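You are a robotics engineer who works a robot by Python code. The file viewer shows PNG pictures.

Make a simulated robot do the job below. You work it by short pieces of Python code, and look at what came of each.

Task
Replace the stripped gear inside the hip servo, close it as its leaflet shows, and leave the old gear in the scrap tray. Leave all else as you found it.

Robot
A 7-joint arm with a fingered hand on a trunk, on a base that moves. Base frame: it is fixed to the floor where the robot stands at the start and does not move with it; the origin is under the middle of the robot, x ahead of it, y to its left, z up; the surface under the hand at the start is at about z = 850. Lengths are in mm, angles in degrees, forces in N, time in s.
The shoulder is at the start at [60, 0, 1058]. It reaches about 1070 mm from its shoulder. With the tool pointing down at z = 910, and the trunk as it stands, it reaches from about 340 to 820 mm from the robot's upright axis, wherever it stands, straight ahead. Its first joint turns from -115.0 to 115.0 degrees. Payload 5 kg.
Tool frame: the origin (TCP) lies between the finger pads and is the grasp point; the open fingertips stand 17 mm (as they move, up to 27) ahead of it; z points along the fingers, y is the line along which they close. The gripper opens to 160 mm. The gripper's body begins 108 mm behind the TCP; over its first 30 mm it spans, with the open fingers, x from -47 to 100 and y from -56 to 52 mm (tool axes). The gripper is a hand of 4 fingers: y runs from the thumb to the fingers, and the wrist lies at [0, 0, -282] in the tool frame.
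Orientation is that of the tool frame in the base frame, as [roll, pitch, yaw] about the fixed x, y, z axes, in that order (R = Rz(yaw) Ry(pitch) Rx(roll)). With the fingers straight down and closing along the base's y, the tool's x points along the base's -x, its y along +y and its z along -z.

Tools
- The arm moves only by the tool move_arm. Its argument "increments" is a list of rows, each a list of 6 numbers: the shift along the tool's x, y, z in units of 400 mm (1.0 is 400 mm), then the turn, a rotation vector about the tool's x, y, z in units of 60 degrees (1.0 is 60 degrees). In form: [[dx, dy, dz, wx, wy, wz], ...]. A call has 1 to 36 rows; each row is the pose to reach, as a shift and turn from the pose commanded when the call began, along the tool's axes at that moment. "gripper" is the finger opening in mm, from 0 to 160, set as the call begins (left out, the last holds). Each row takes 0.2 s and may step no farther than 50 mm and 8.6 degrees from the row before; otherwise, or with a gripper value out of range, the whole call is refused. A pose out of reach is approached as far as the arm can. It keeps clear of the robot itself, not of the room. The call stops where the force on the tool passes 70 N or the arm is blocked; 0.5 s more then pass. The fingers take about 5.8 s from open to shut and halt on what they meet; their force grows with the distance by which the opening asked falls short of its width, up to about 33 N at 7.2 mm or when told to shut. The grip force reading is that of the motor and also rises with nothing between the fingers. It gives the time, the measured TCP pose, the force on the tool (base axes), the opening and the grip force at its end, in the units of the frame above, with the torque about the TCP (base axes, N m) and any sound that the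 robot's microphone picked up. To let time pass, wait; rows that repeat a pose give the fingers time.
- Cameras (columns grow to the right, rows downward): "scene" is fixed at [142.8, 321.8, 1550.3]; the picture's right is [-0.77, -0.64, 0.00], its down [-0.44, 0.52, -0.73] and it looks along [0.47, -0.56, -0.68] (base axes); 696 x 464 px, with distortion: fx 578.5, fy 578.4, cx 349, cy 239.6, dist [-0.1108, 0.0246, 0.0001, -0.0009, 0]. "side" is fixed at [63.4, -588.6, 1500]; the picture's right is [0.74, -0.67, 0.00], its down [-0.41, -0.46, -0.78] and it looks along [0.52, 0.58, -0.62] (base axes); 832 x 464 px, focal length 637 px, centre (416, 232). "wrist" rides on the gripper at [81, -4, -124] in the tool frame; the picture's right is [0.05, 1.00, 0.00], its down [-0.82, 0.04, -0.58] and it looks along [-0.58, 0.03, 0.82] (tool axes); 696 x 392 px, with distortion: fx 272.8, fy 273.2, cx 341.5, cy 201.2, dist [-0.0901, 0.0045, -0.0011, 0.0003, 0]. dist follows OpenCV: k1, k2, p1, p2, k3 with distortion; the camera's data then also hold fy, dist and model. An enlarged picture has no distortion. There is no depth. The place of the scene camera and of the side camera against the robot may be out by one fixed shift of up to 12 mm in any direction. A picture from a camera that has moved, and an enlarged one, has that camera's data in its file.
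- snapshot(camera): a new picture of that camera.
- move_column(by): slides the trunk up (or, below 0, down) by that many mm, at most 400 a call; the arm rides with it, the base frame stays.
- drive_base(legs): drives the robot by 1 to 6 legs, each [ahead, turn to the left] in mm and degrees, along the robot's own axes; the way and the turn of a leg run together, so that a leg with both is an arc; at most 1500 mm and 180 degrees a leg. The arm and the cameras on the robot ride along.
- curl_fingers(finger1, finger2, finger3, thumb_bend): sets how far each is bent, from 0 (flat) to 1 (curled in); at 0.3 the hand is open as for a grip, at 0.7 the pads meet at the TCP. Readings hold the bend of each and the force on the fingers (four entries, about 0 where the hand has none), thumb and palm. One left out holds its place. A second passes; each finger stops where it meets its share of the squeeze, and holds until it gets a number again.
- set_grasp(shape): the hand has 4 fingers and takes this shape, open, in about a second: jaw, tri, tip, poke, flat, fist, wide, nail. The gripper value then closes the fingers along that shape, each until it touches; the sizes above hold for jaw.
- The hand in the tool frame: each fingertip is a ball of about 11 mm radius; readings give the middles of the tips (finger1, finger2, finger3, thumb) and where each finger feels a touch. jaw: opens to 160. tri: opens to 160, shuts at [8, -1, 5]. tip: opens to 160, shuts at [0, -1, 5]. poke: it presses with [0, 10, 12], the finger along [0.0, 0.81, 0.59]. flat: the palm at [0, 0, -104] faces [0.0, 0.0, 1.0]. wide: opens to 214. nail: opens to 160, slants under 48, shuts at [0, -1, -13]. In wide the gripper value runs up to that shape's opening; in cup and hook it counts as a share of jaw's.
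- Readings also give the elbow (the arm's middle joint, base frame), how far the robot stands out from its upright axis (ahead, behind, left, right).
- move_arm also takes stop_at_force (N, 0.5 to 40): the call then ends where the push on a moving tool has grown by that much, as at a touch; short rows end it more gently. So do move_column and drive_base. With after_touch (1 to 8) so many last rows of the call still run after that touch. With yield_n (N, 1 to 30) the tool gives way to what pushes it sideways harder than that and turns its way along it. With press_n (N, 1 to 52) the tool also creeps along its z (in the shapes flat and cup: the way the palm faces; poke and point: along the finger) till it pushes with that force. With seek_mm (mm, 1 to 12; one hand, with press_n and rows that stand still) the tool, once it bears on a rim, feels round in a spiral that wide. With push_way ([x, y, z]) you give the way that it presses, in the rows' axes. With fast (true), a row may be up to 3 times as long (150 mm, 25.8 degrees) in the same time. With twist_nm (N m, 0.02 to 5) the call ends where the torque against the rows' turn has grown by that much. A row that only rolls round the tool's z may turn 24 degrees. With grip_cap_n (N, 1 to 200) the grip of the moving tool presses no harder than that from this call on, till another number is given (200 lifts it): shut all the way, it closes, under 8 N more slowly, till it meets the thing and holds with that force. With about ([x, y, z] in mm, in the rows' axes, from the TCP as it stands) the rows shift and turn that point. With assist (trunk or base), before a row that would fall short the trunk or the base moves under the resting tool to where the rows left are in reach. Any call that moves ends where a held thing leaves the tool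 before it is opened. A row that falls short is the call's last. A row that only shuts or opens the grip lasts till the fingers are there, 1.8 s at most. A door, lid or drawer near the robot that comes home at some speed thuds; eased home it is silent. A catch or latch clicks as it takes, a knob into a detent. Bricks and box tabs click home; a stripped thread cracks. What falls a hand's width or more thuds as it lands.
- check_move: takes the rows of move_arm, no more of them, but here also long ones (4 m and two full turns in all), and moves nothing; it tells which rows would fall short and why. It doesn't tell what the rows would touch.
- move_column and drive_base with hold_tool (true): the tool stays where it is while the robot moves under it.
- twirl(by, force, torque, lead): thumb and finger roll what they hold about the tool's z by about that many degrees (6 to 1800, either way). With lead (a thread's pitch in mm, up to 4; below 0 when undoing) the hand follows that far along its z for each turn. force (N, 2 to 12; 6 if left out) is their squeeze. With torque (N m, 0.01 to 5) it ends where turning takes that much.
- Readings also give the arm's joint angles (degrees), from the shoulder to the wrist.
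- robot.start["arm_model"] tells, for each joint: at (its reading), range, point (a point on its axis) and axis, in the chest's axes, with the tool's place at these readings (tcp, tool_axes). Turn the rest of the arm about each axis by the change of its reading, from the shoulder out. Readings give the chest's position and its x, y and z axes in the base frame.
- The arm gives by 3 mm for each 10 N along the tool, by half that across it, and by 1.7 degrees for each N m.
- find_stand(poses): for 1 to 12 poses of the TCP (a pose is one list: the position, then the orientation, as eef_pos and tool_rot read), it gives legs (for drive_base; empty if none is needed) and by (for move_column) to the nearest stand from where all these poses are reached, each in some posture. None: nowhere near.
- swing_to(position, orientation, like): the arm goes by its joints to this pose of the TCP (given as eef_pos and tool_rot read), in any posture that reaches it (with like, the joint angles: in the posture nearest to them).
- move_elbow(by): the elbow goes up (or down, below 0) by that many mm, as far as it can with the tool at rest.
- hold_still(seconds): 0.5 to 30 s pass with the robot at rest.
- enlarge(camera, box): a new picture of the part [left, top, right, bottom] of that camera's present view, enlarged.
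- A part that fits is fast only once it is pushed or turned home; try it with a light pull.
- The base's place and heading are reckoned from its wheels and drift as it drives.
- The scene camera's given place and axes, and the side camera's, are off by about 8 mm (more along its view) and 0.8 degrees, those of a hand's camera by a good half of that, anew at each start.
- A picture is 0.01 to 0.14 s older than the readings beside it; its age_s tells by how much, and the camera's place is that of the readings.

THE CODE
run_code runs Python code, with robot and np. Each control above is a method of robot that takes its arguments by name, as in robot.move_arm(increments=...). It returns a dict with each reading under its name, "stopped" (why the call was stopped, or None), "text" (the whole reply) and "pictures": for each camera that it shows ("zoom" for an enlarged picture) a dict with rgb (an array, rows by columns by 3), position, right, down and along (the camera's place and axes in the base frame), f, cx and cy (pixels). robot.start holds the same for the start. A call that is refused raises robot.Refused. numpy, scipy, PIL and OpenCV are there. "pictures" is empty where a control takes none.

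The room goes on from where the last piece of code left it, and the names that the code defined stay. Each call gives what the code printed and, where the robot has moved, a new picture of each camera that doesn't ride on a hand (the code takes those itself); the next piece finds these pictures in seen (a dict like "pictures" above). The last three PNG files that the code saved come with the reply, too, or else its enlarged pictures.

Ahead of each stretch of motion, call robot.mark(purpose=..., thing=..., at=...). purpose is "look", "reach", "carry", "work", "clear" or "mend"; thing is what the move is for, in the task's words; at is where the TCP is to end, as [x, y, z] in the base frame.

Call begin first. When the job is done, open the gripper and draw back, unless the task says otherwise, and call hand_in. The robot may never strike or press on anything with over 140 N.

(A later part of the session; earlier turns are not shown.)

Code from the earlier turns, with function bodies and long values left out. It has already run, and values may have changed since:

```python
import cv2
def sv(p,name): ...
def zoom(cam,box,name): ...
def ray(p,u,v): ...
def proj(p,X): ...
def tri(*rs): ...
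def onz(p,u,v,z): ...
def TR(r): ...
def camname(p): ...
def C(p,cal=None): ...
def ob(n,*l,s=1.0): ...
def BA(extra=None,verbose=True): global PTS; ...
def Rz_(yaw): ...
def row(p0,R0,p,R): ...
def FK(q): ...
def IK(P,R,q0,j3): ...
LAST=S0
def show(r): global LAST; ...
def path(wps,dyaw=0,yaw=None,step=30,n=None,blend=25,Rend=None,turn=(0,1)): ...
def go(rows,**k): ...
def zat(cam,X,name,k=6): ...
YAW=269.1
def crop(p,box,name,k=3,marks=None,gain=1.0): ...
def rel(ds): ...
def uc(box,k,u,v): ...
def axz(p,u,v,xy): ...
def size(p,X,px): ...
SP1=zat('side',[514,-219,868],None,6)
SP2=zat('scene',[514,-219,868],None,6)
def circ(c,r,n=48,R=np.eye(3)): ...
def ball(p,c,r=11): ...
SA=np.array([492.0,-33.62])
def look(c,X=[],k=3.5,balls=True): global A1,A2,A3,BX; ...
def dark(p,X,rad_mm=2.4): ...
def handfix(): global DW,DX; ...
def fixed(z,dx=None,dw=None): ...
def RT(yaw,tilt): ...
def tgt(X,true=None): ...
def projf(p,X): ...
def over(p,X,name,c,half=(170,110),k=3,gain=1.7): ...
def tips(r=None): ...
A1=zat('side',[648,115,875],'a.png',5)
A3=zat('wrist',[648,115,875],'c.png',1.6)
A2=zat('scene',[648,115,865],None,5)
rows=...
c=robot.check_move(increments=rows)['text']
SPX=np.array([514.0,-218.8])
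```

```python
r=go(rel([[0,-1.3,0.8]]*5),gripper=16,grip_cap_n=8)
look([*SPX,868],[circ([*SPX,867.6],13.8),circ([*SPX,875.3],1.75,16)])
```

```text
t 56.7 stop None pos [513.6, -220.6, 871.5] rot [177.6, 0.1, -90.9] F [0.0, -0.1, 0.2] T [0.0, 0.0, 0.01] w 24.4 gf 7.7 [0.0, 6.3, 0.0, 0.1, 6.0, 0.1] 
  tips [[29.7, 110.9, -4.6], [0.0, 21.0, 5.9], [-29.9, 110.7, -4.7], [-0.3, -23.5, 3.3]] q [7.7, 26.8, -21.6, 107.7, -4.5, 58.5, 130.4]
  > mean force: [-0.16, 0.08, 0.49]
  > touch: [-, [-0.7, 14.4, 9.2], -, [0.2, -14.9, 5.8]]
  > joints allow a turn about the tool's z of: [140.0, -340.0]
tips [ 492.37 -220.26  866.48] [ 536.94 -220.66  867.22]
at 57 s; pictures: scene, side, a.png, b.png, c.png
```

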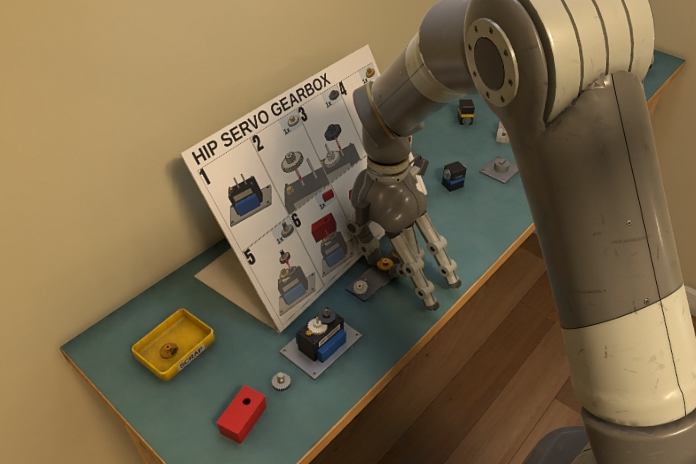

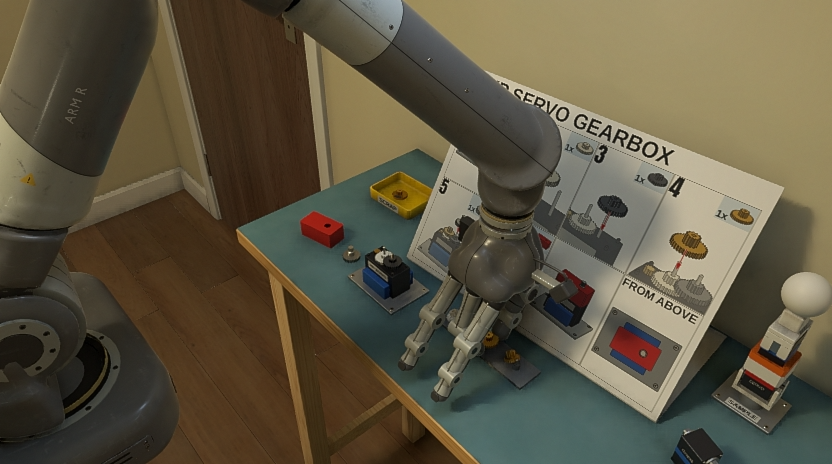

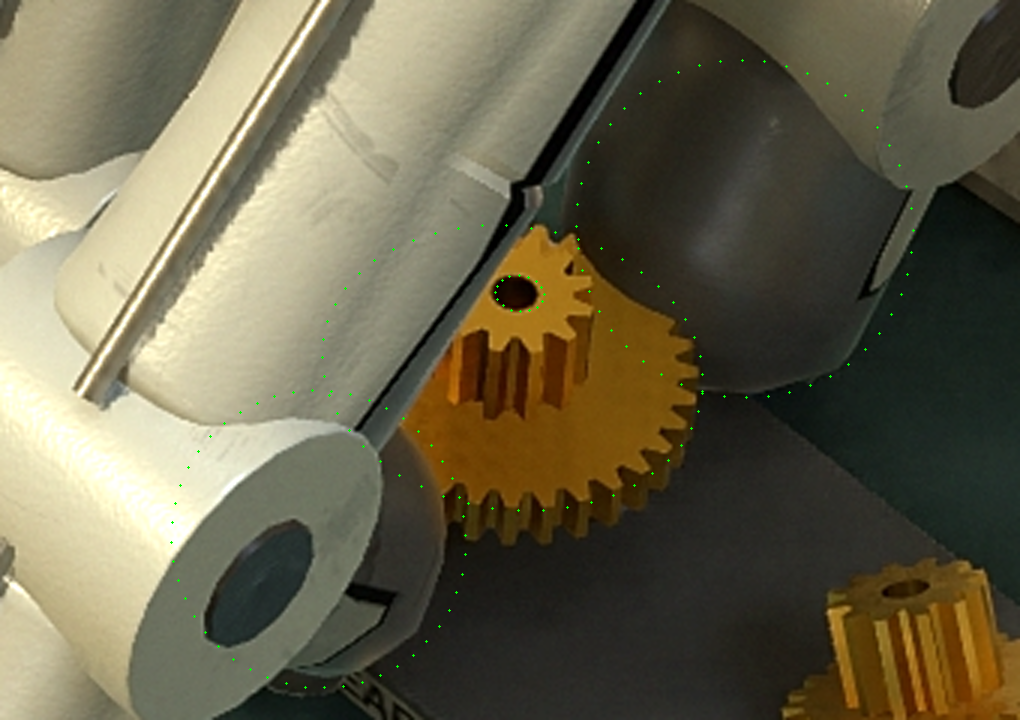

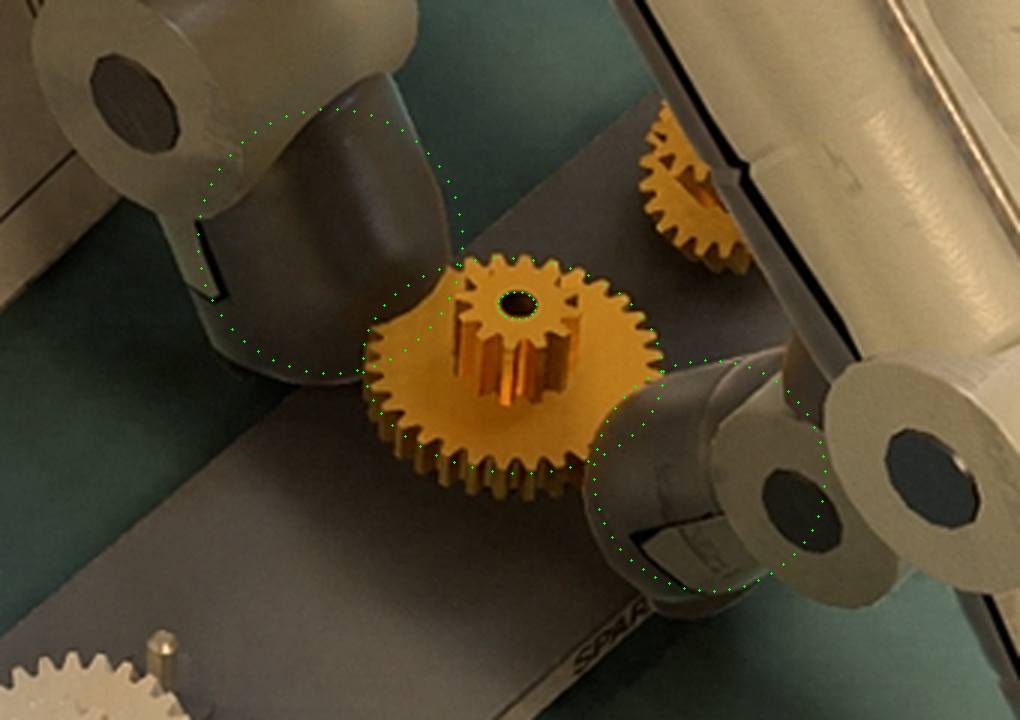

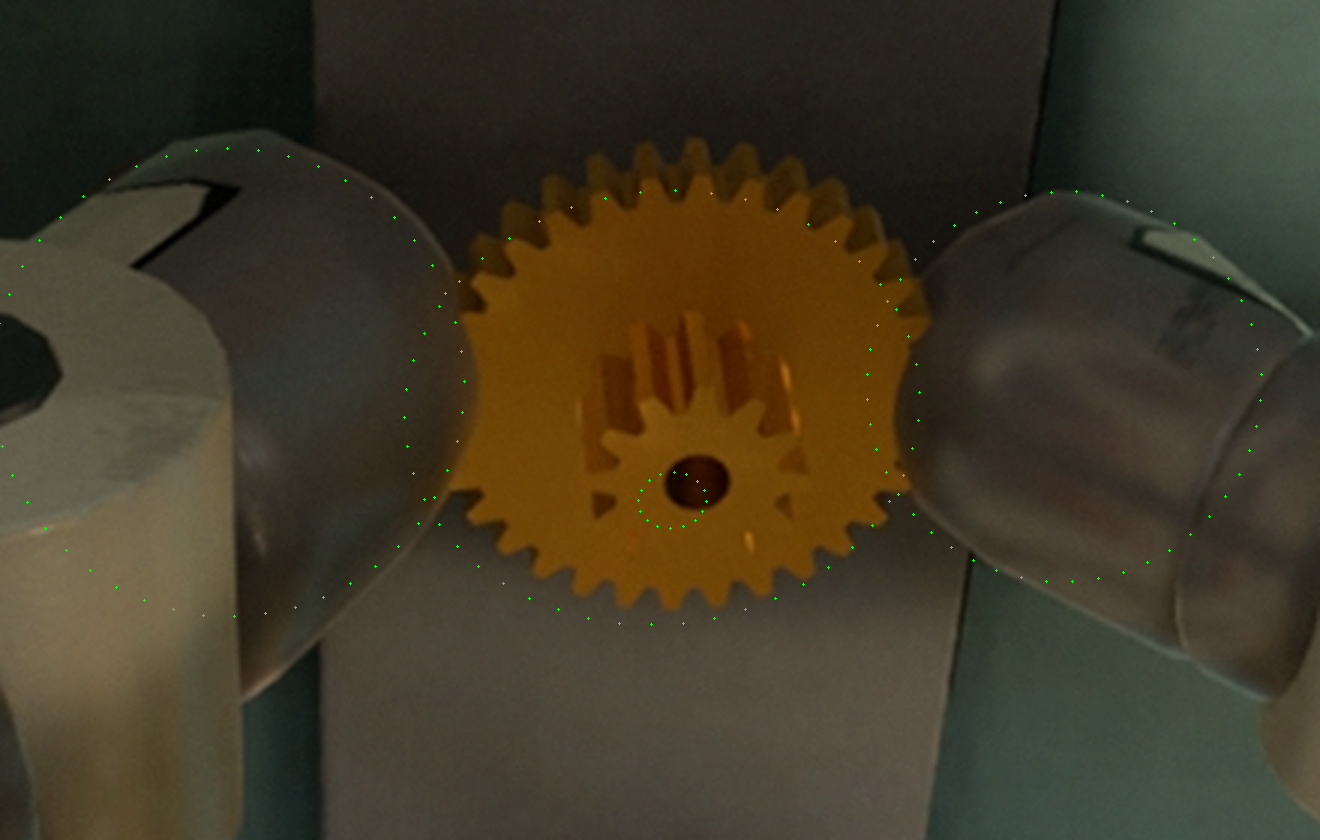

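```python
NW0=(A1,A2,A3,BX,LAST)
robot.mark(purpose='carry',thing='spare brass gear',at=[492,-33.6,916])
r=go(rel([[0,0,z] for z in (1,3,6,10,15,21)]))
look([*SPX,885],[circ([*SPX,888.6],13.8),circ([*SPX,896.3],1.75,16)],balls=False)
```

```text
t 58.3 stop None pos [514.0, -219.5, 891.0] rot [177.6, 0.1, -90.9] F [1.3, 0.1, 0.0] T [-0.01, 0.01, -0.01] w 23.6 gf 7.6 [0.1, 6.4, 0.0, 0.1, 6.4, 0.0] 
  tips [[30.4, 95.2, 4.6], [0.1, 19.0, 5.6], [-29.6, 95.1, 3.8], [0.2, -25.0, 4.3]] q [7.0, 25.0, -22.3, 106.9, -6.2, 61.5, 130.2]
  > touch: [-, [-0.3, 12.5, 4.8], -, [-0.4, -13.8, 3.9]]
  > joints allow a turn about the tool's z of: [140.0, -340.0]
tips [ 494.78 -219.29  886.2 ] [ 538.79 -220.08  885.66]
at 58 s; pictures: scene, side, a.png, b.png, c.png
```

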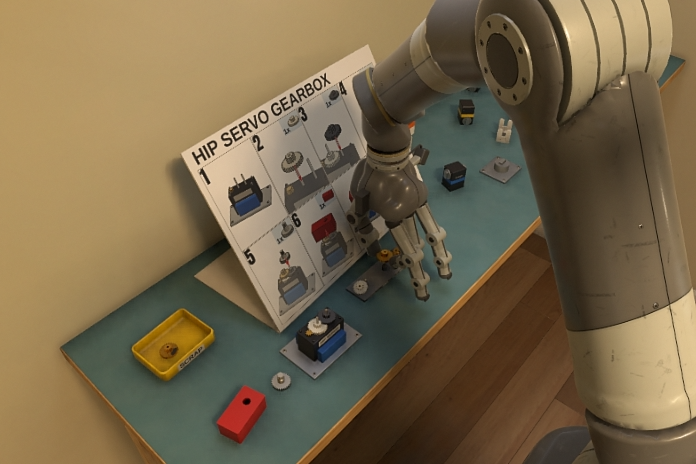

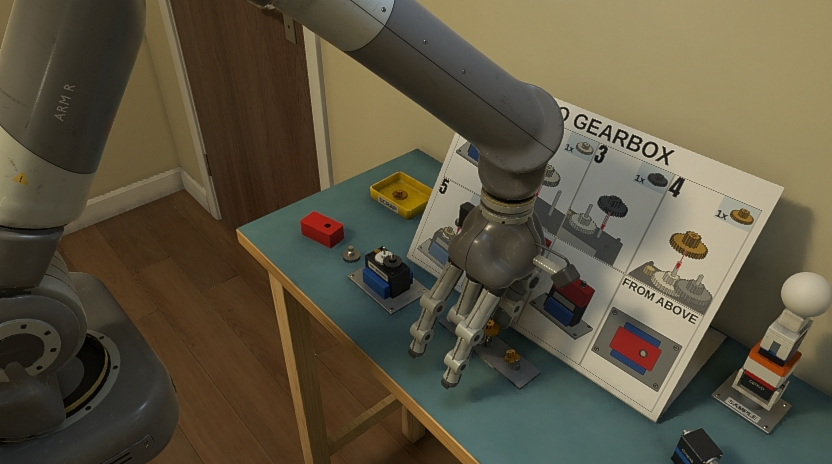

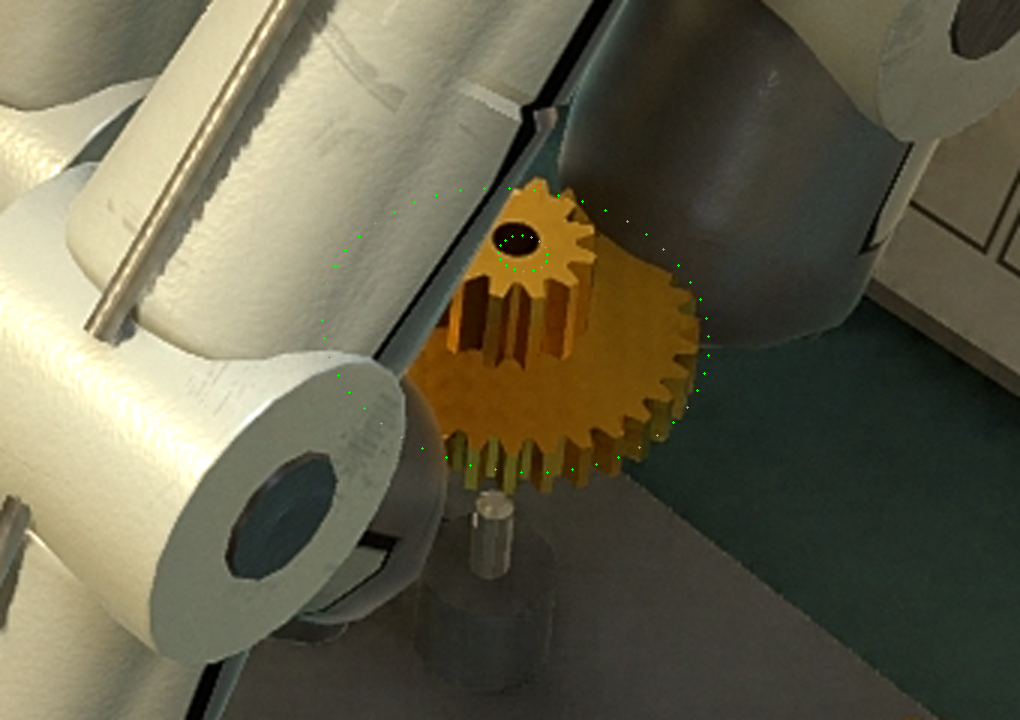

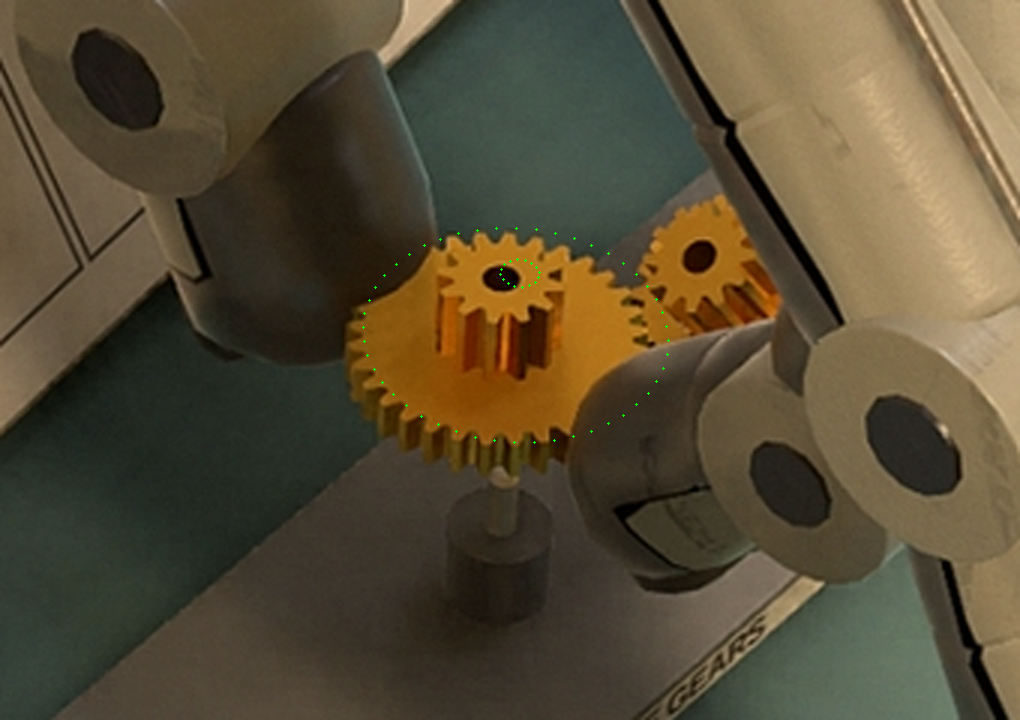

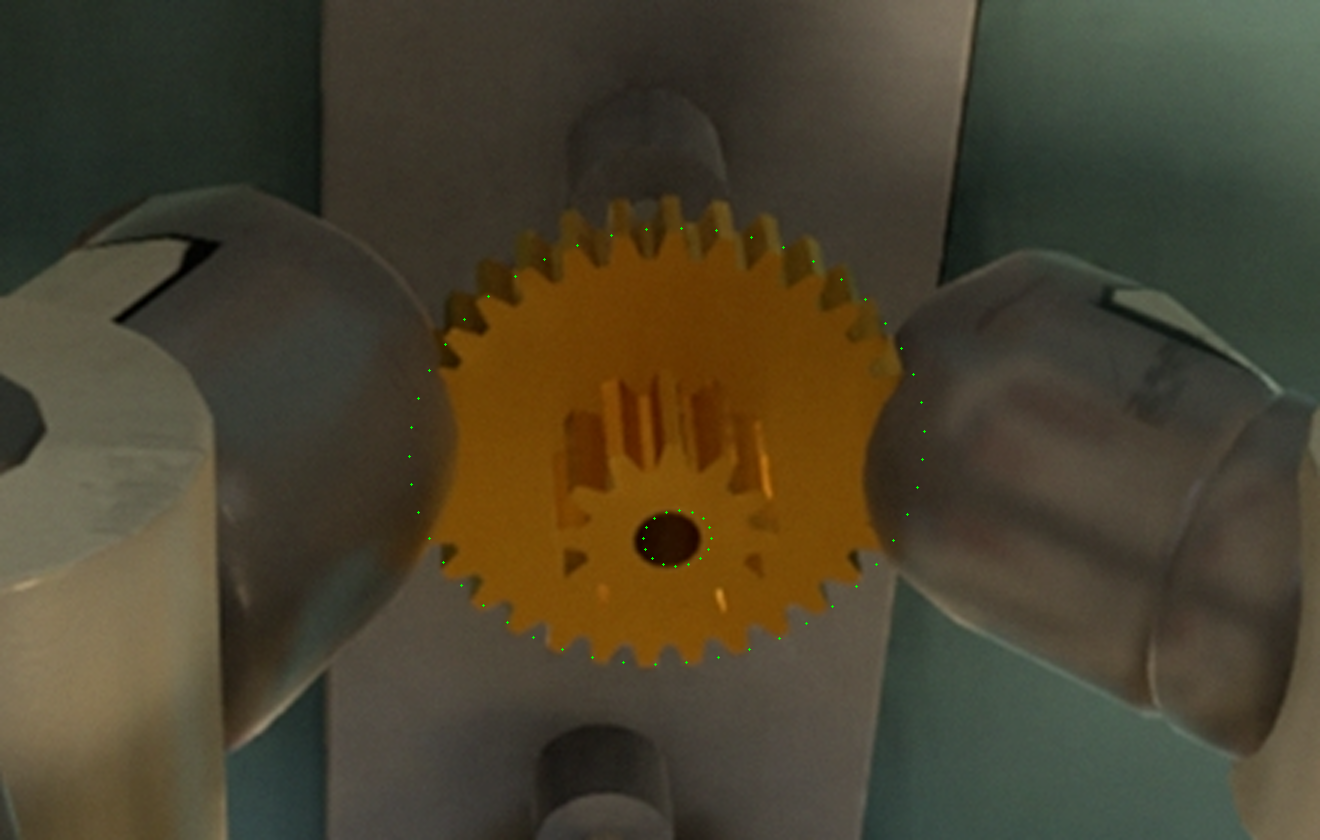

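```python
H,e=tri(ray(C(A1),*uc(BX[0],3,516,239)),ray(C(A2),*uc(BX[1],3,501,277)));print(H,e)
off=TR(LAST)[0]-H
goal=np.array([492.05,-33.65,936.5])+off
rows=path([[510,-205,948],[goal[0],goal[1]-10,955],goal],dyaw=0,step=26,blend=30)
c=robot.check_move(increments=rows)['text'];assert c.startswith('every row'),c
r=go(rows)
t=handfix()
look([*SA,927],[circ([*SA,928.8],13.8),circ([*SA,936.5],1.75,16)],balls=False)
```

```text
[ 514.96 -217.44  896.1 ] [0.14, 0.14]
t 61.3 stop None pos [491.3, -36.2, 931.6] rot [177.6, 0.1, -90.9] F [1.1, 0.0, -0.1] T [0.01, 0.01, -0.02] w 23.7 gf 8.2 [0.0, 6.4, 0.1, 0.0, 6.4, 0.0] 
  tips [[30.4, 95.2, 4.6], [0.1, 19.0, 5.6], [-29.6, 95.1, 3.8], [0.2, -25.0, 4.3]] q [-12.0, 11.7, -18.4, 117.8, -12.6, 62.9, 155.1]
  > touch: [-, [-0.1, 12.0, 4.9], -, [-0.2, -13.8, 3.9]]
  > joints allow a turn about the tool's z of: [20.0, -340.0]
fix ['s2', 's3'] [-1.55 -0.5   1.57 -0.03  0.04 -0.08] res [ 0.8  0.5 -0.5 -0.5] true tcp [489.75 -36.7  933.17]
tips [470.53 -36.49 928.37] [514.54 -37.29 927.83]
at 61 s; pictures: scene, side, a.png, b.png, c.png
```

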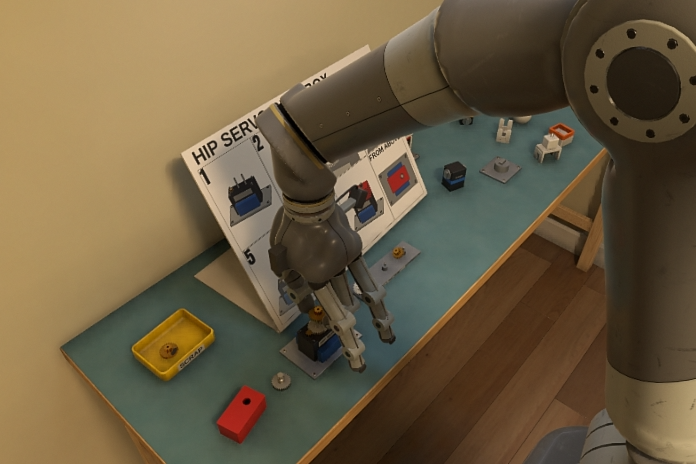

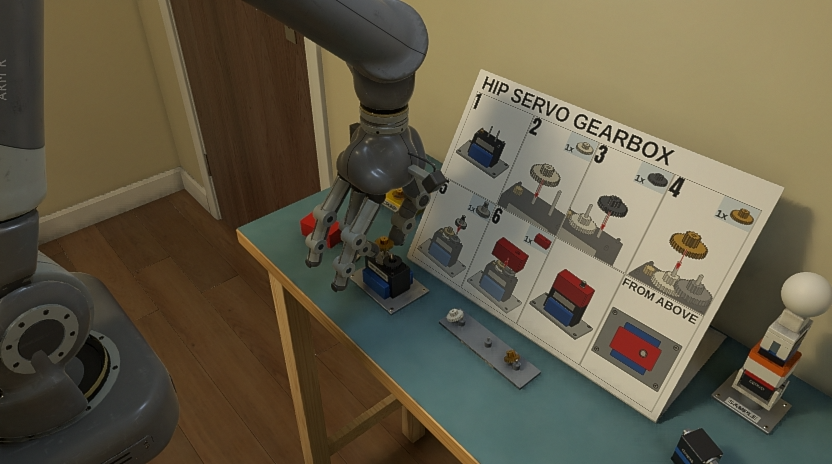

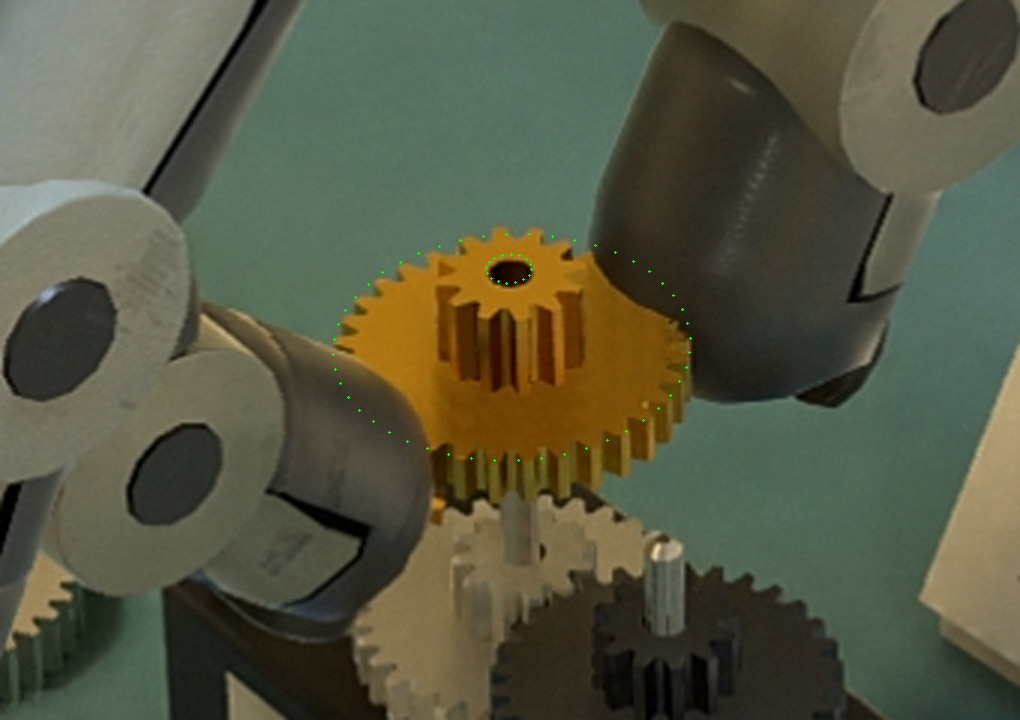

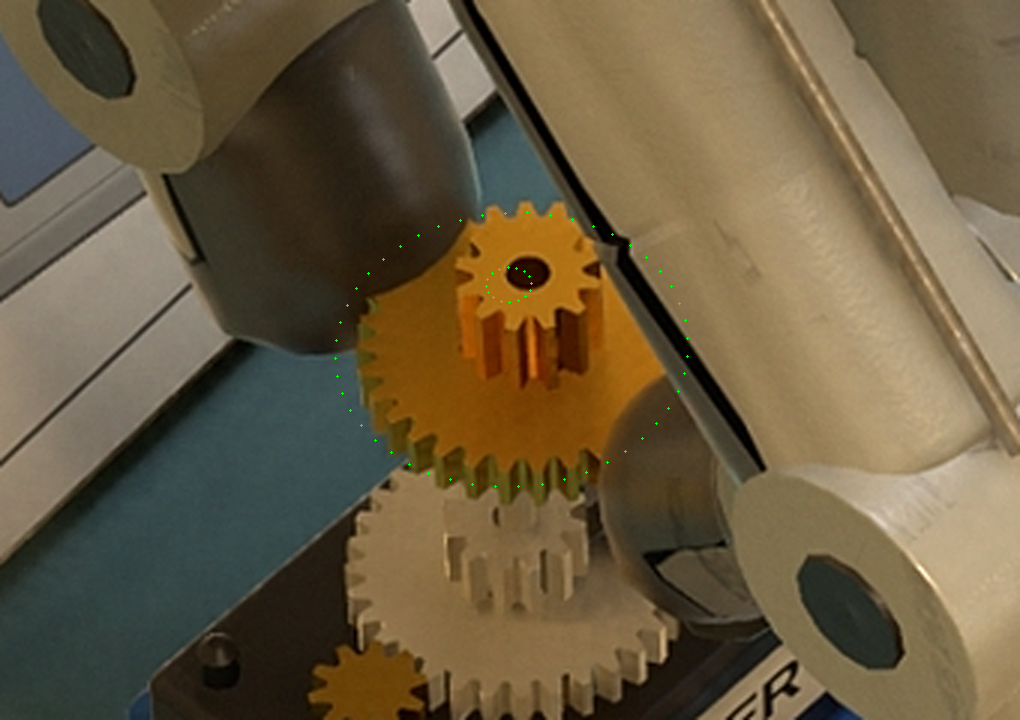

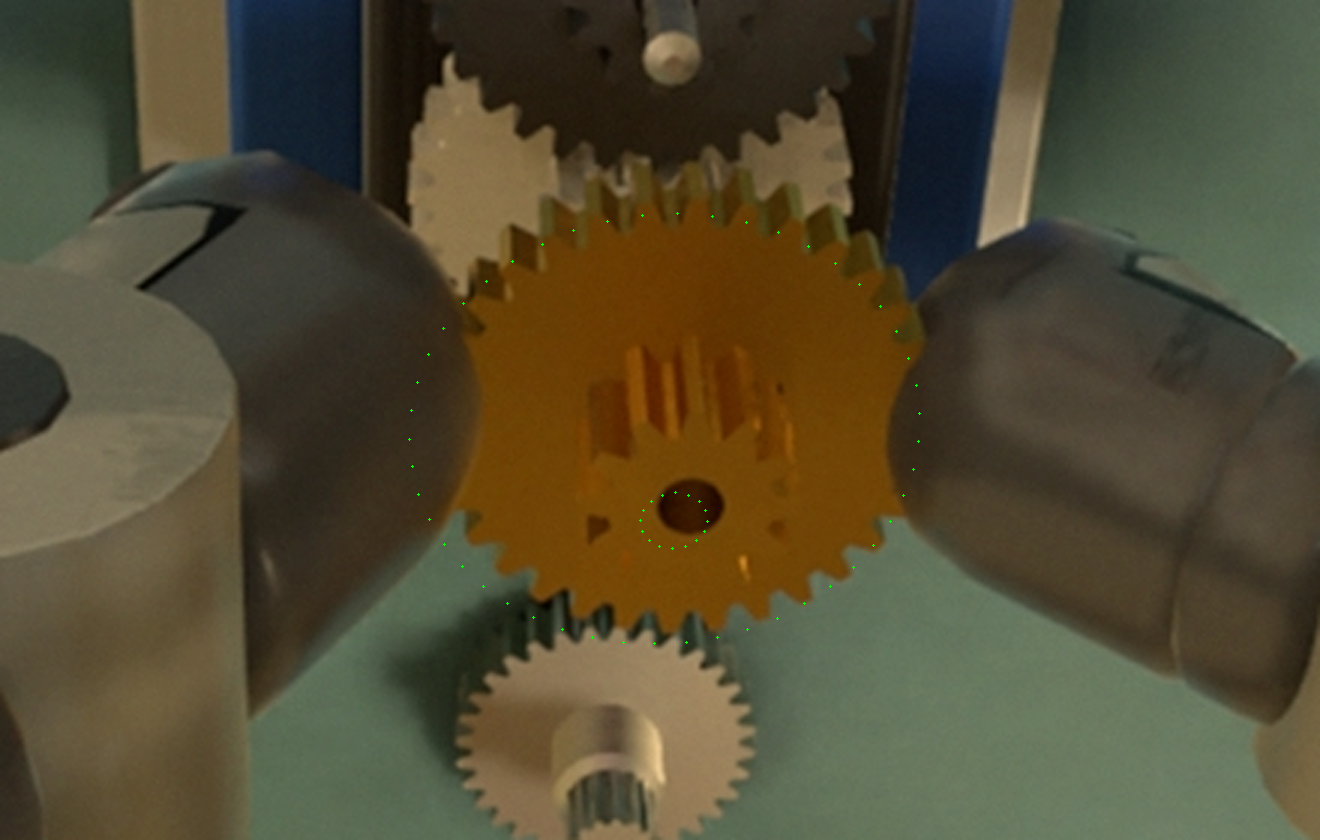

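```python
def hole(X,rad=4):
    rs=[]
    for cam in('side','scene'):
        p=zat(cam,X,None,6);q=C(p);u,v=proj(q,X)[0];s=p['f']/np.dot(X-q['position'],q['along'])
        g=cv2.GaussianBlur(p['rgb'][...,:2].astype(np.float32).mean(2),(0,0),.7)
        yy,xx=np.mgrid[:g.shape[0],:g.shape[1]];m=np.hypot(xx-u,yy-v)<rad*s
        th=(np.percentile(g[m],75)+np.percentile(g[m],3))/2
        n,lab,st,cen=cv2.connectedComponentsWithStats((g<th).astype(np.uint8))
        c=[(np.hypot(*(cen[i]-[u,v])),i) for i in range(1,n) if 3.5<st[i,4]/s/s<10]
        rs.append(ray(q,*cen[min(c)[1]]))
    H,e=tri(*rs);print('hole',H,e);return H
H=hole(np.array([491.0,-34.7,937.2]))
SA=np.array([492.05,-33.65])
d=np.array([*SA,934.0])-H;print(d);assert np.abs(d[:2]).max()<2.5
r=go(rel([d*.6,d]))
H=hole(np.array([*SA,934.0]))
```

```text
hole [491.13 -34.99 937.3 ] [0.07, 0.07]
[ 0.92  1.34 -3.3 ]
t 62.0 stop None pos [492.7, -35.6, 928.4] rot [177.4, 0.1, -90.8] F [-0.1, 0.3, -0.4] T [0.01, 0.02, 0.0] w 23.7 gf 7.4 [0.0, 6.3, 0.0, 0.0, 6.4, 0.0] 
  tips [[30.4, 95.2, 4.6], [0.1, 19.0, 5.6], [-29.6, 95.1, 3.8], [0.2, -25.0, 4.3]] q [-12.0, 12.1, -18.3, 117.8, -12.3, 62.5, 155.2]
  > touch: [-, [0.2, 12.2, 4.1], -, [-0.3, -13.8, 3.7]]
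  > joints allow a turn about the tool's z of: [20.0, -340.0]
hole [492.44 -34.06 933.95] [0.07, 0.07]
at 62 s; pictures: scene, side, 321_zoom.png, 324_zoom.png, 326_zoom.png
```

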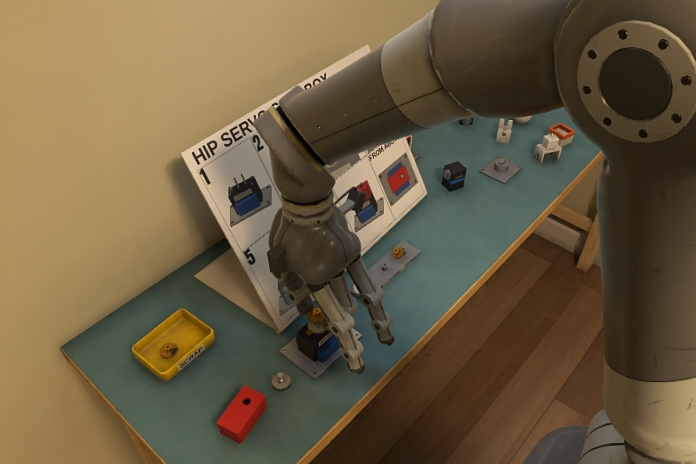

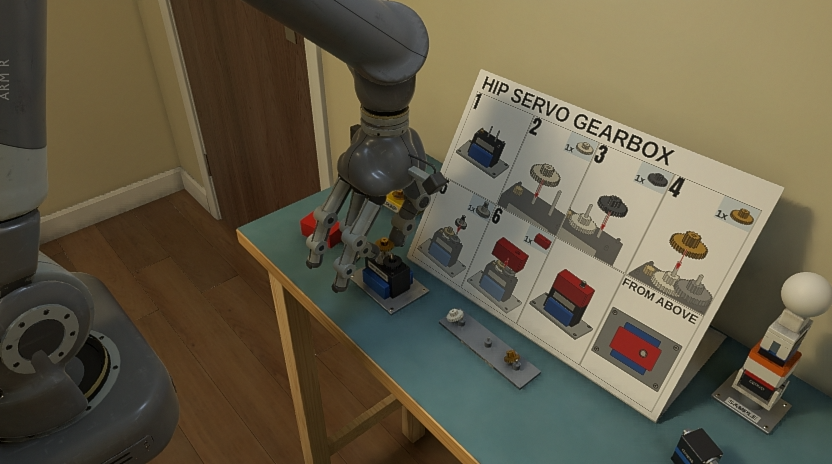

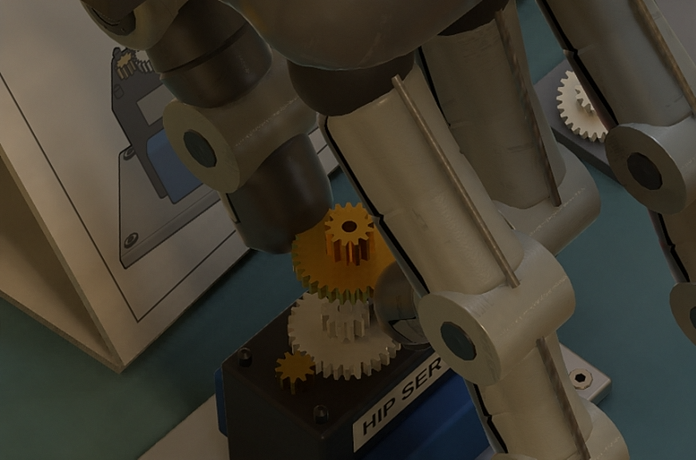

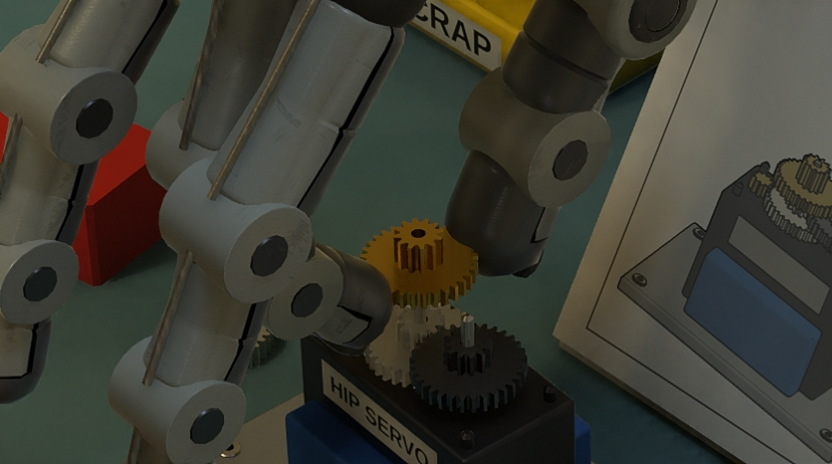

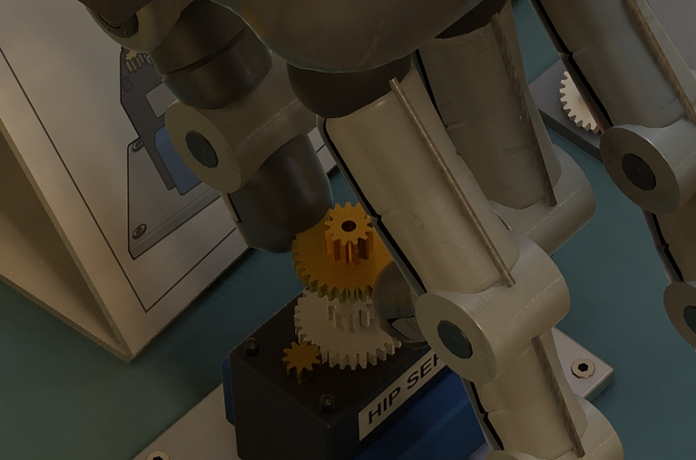

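```python
robot.mark(purpose='work',thing='spare brass gear',at=[492.2,-35,914])
r=go(rel([[-0.4,0.35,-z] for z in (0.5,1.5,2.5,3.5,5,6.5)]),stop_at_force=2.5)
H=hole(np.array([*SA,928.5]))
t=handfix()
look([*SA,920],[circ([*SA,H[2]-7.7],13.8),circ([*SA,H[2]],1.75,16)],balls=False)
```

```text
t 63.5 stop None pos [492.7, -33.6, 921.5] rot [177.5, 0.1, -90.9] F [0.0, -0.7, -0.2] T [0.01, 0.02, -0.01] w 23.7 gf 7.8 [0.1, 6.9, 0.0, 0.0, 6.2, 0.0] 
  tips [[30.4, 95.2, 4.6], [0.1, 19.0, 5.6], [-29.6, 95.1, 3.8], [0.2, -25.0, 4.3]] q [-12.0, 12.7, -18.3, 118.2, -11.6, 61.3, 155.4]
  > touch: [-, [0.1, 11.9, 4.6], -, [0.1, -14.2, 3.2]]
  > joints allow a turn about the tool's z of: [20.0, -340.0]
hole [492.61 -33.35 927.56] [0.06, 0.06]
fix ['s2', 's3'] [-0.59  0.34  0.3   0.    0.03 -0.08] res [ 0.2  0.5 -0.1 -0.4] true tcp [492.11 -33.26 921.8 ]
tips [472.89 -33.05 917.03] [516.89 -33.84 916.41]
at 64 s; pictures: scene, side, a.png, b.png, c.png
```

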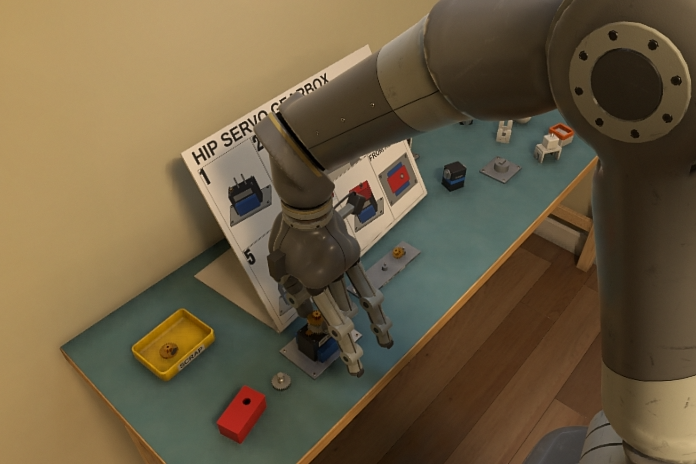

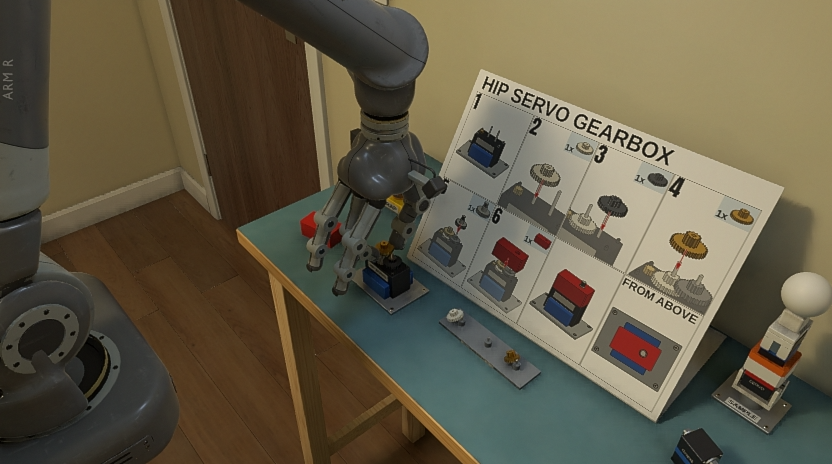

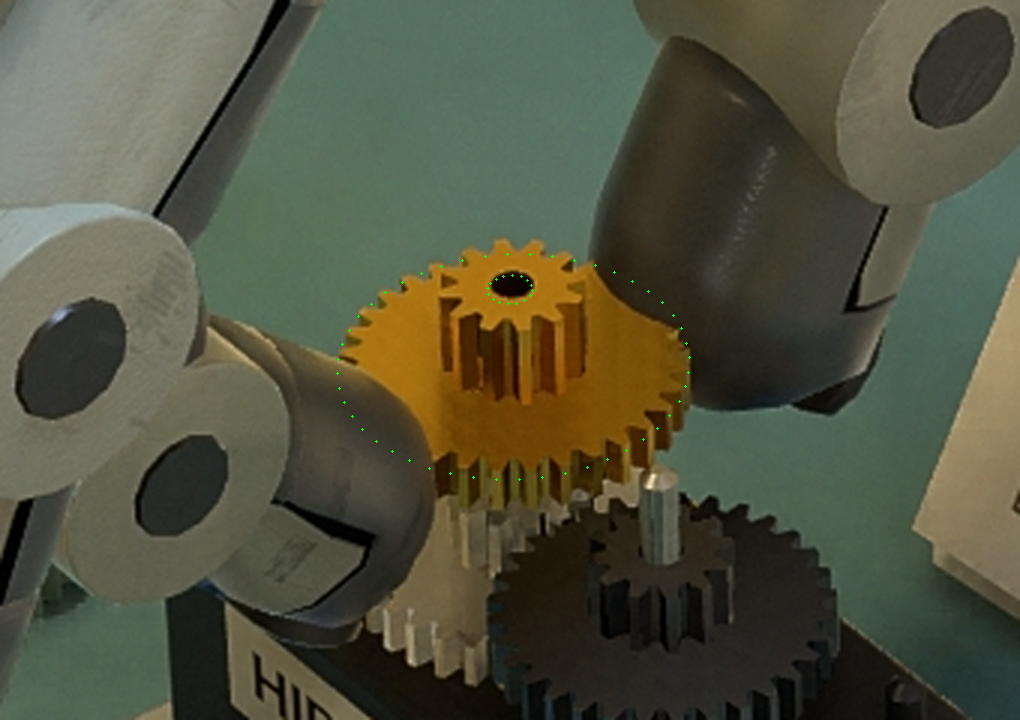

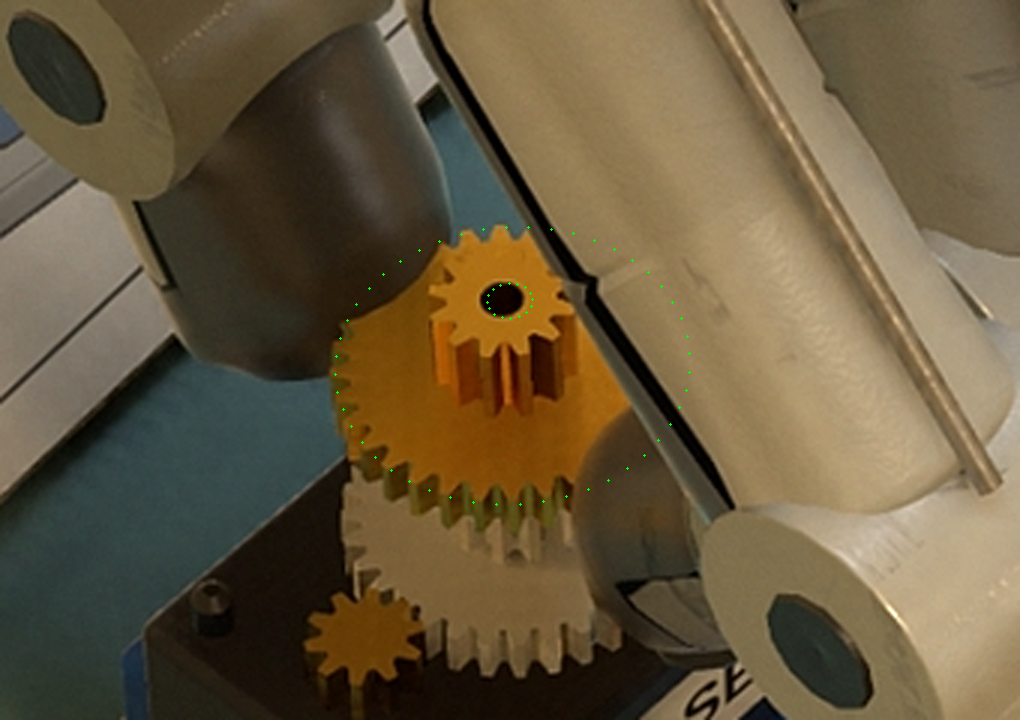

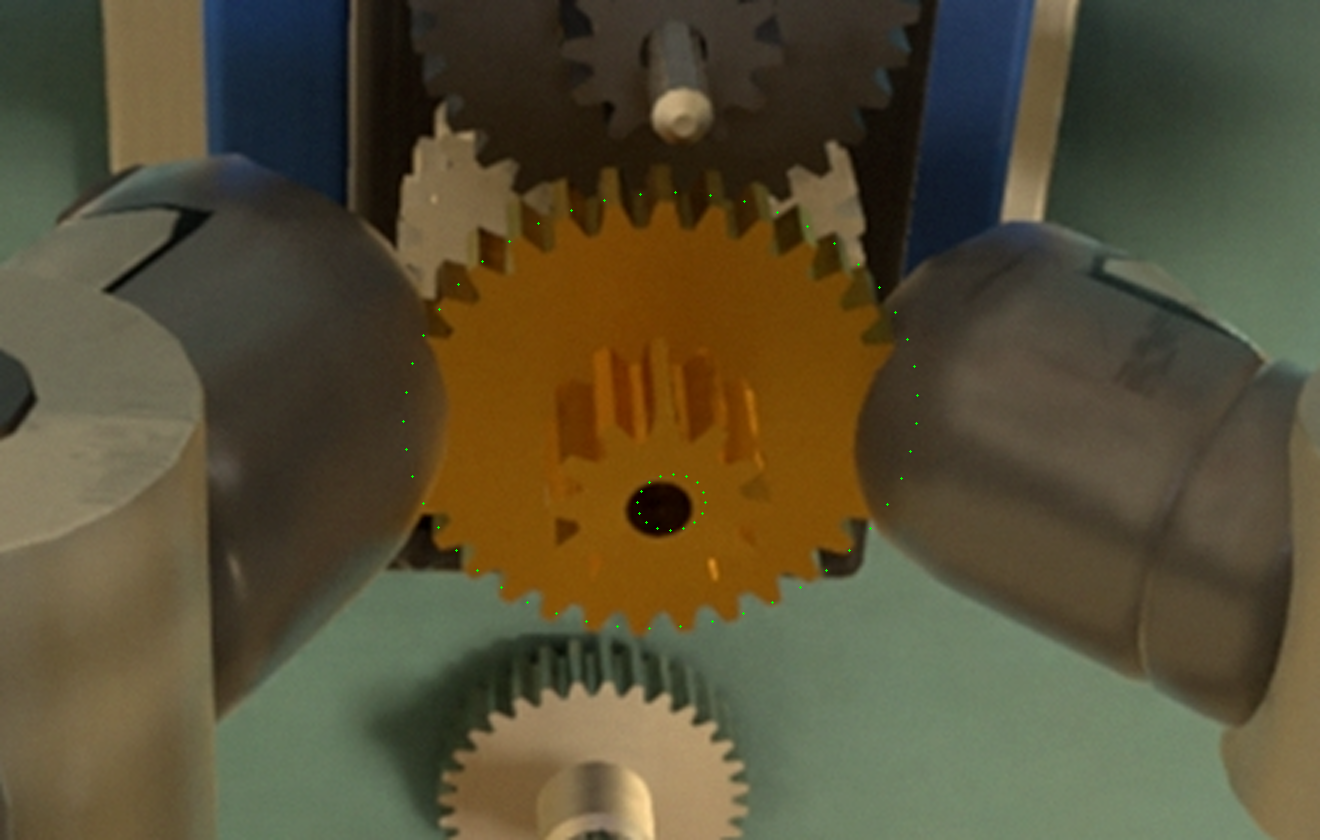

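```python
r=go(rel([[-0.4,-0.2,-z] for z in (1.5,3,4.5,6,7,8,9,10)]),stop_at_force=3)
t=handfix()
look([*SA,912],[circ([*SA,911.6],13.8),circ([*SA,919.2],1.75,16),circ([*SA,919.2],5.8,16)],balls=False)
```

```text
t 65.4 stop None pos [490.3, -34.1, 912.5] rot [177.5, 0.1, -90.9] F [0.2, -0.3, 2.6] T [0.01, -0.02, 0.0] w 23.9 gf 8.0 [0.1, 6.8, 0.1, 0.0, 6.9, 0.0] 
  tips [[30.4, 95.2, 4.6], [-0.9, 19.5, 5.1], [-29.6, 95.1, 3.8], [0.2, -25.0, 4.3]] q [-11.8, 13.5, -18.2, 118.8, -10.7, 59.6, 155.5]
  > touch: [-, [0.1, 12.1, 4.7], -, [-0.7, -13.3, 3.8]]
  > joints allow a turn about the tool's z of: [20.0, -340.0]
fix ['s2', 's3'] [-0.92  0.48  0.52  0.    0.02 -0.03] res [ 0.3  0.2 -0.1 -0.1] true tcp [489.38 -33.62 913.02]
tips [469.69 -32.4  908.78] [514.16 -34.2  907.64]
at 65 s; pictures: scene, side, a.png, b.png, c.png
```

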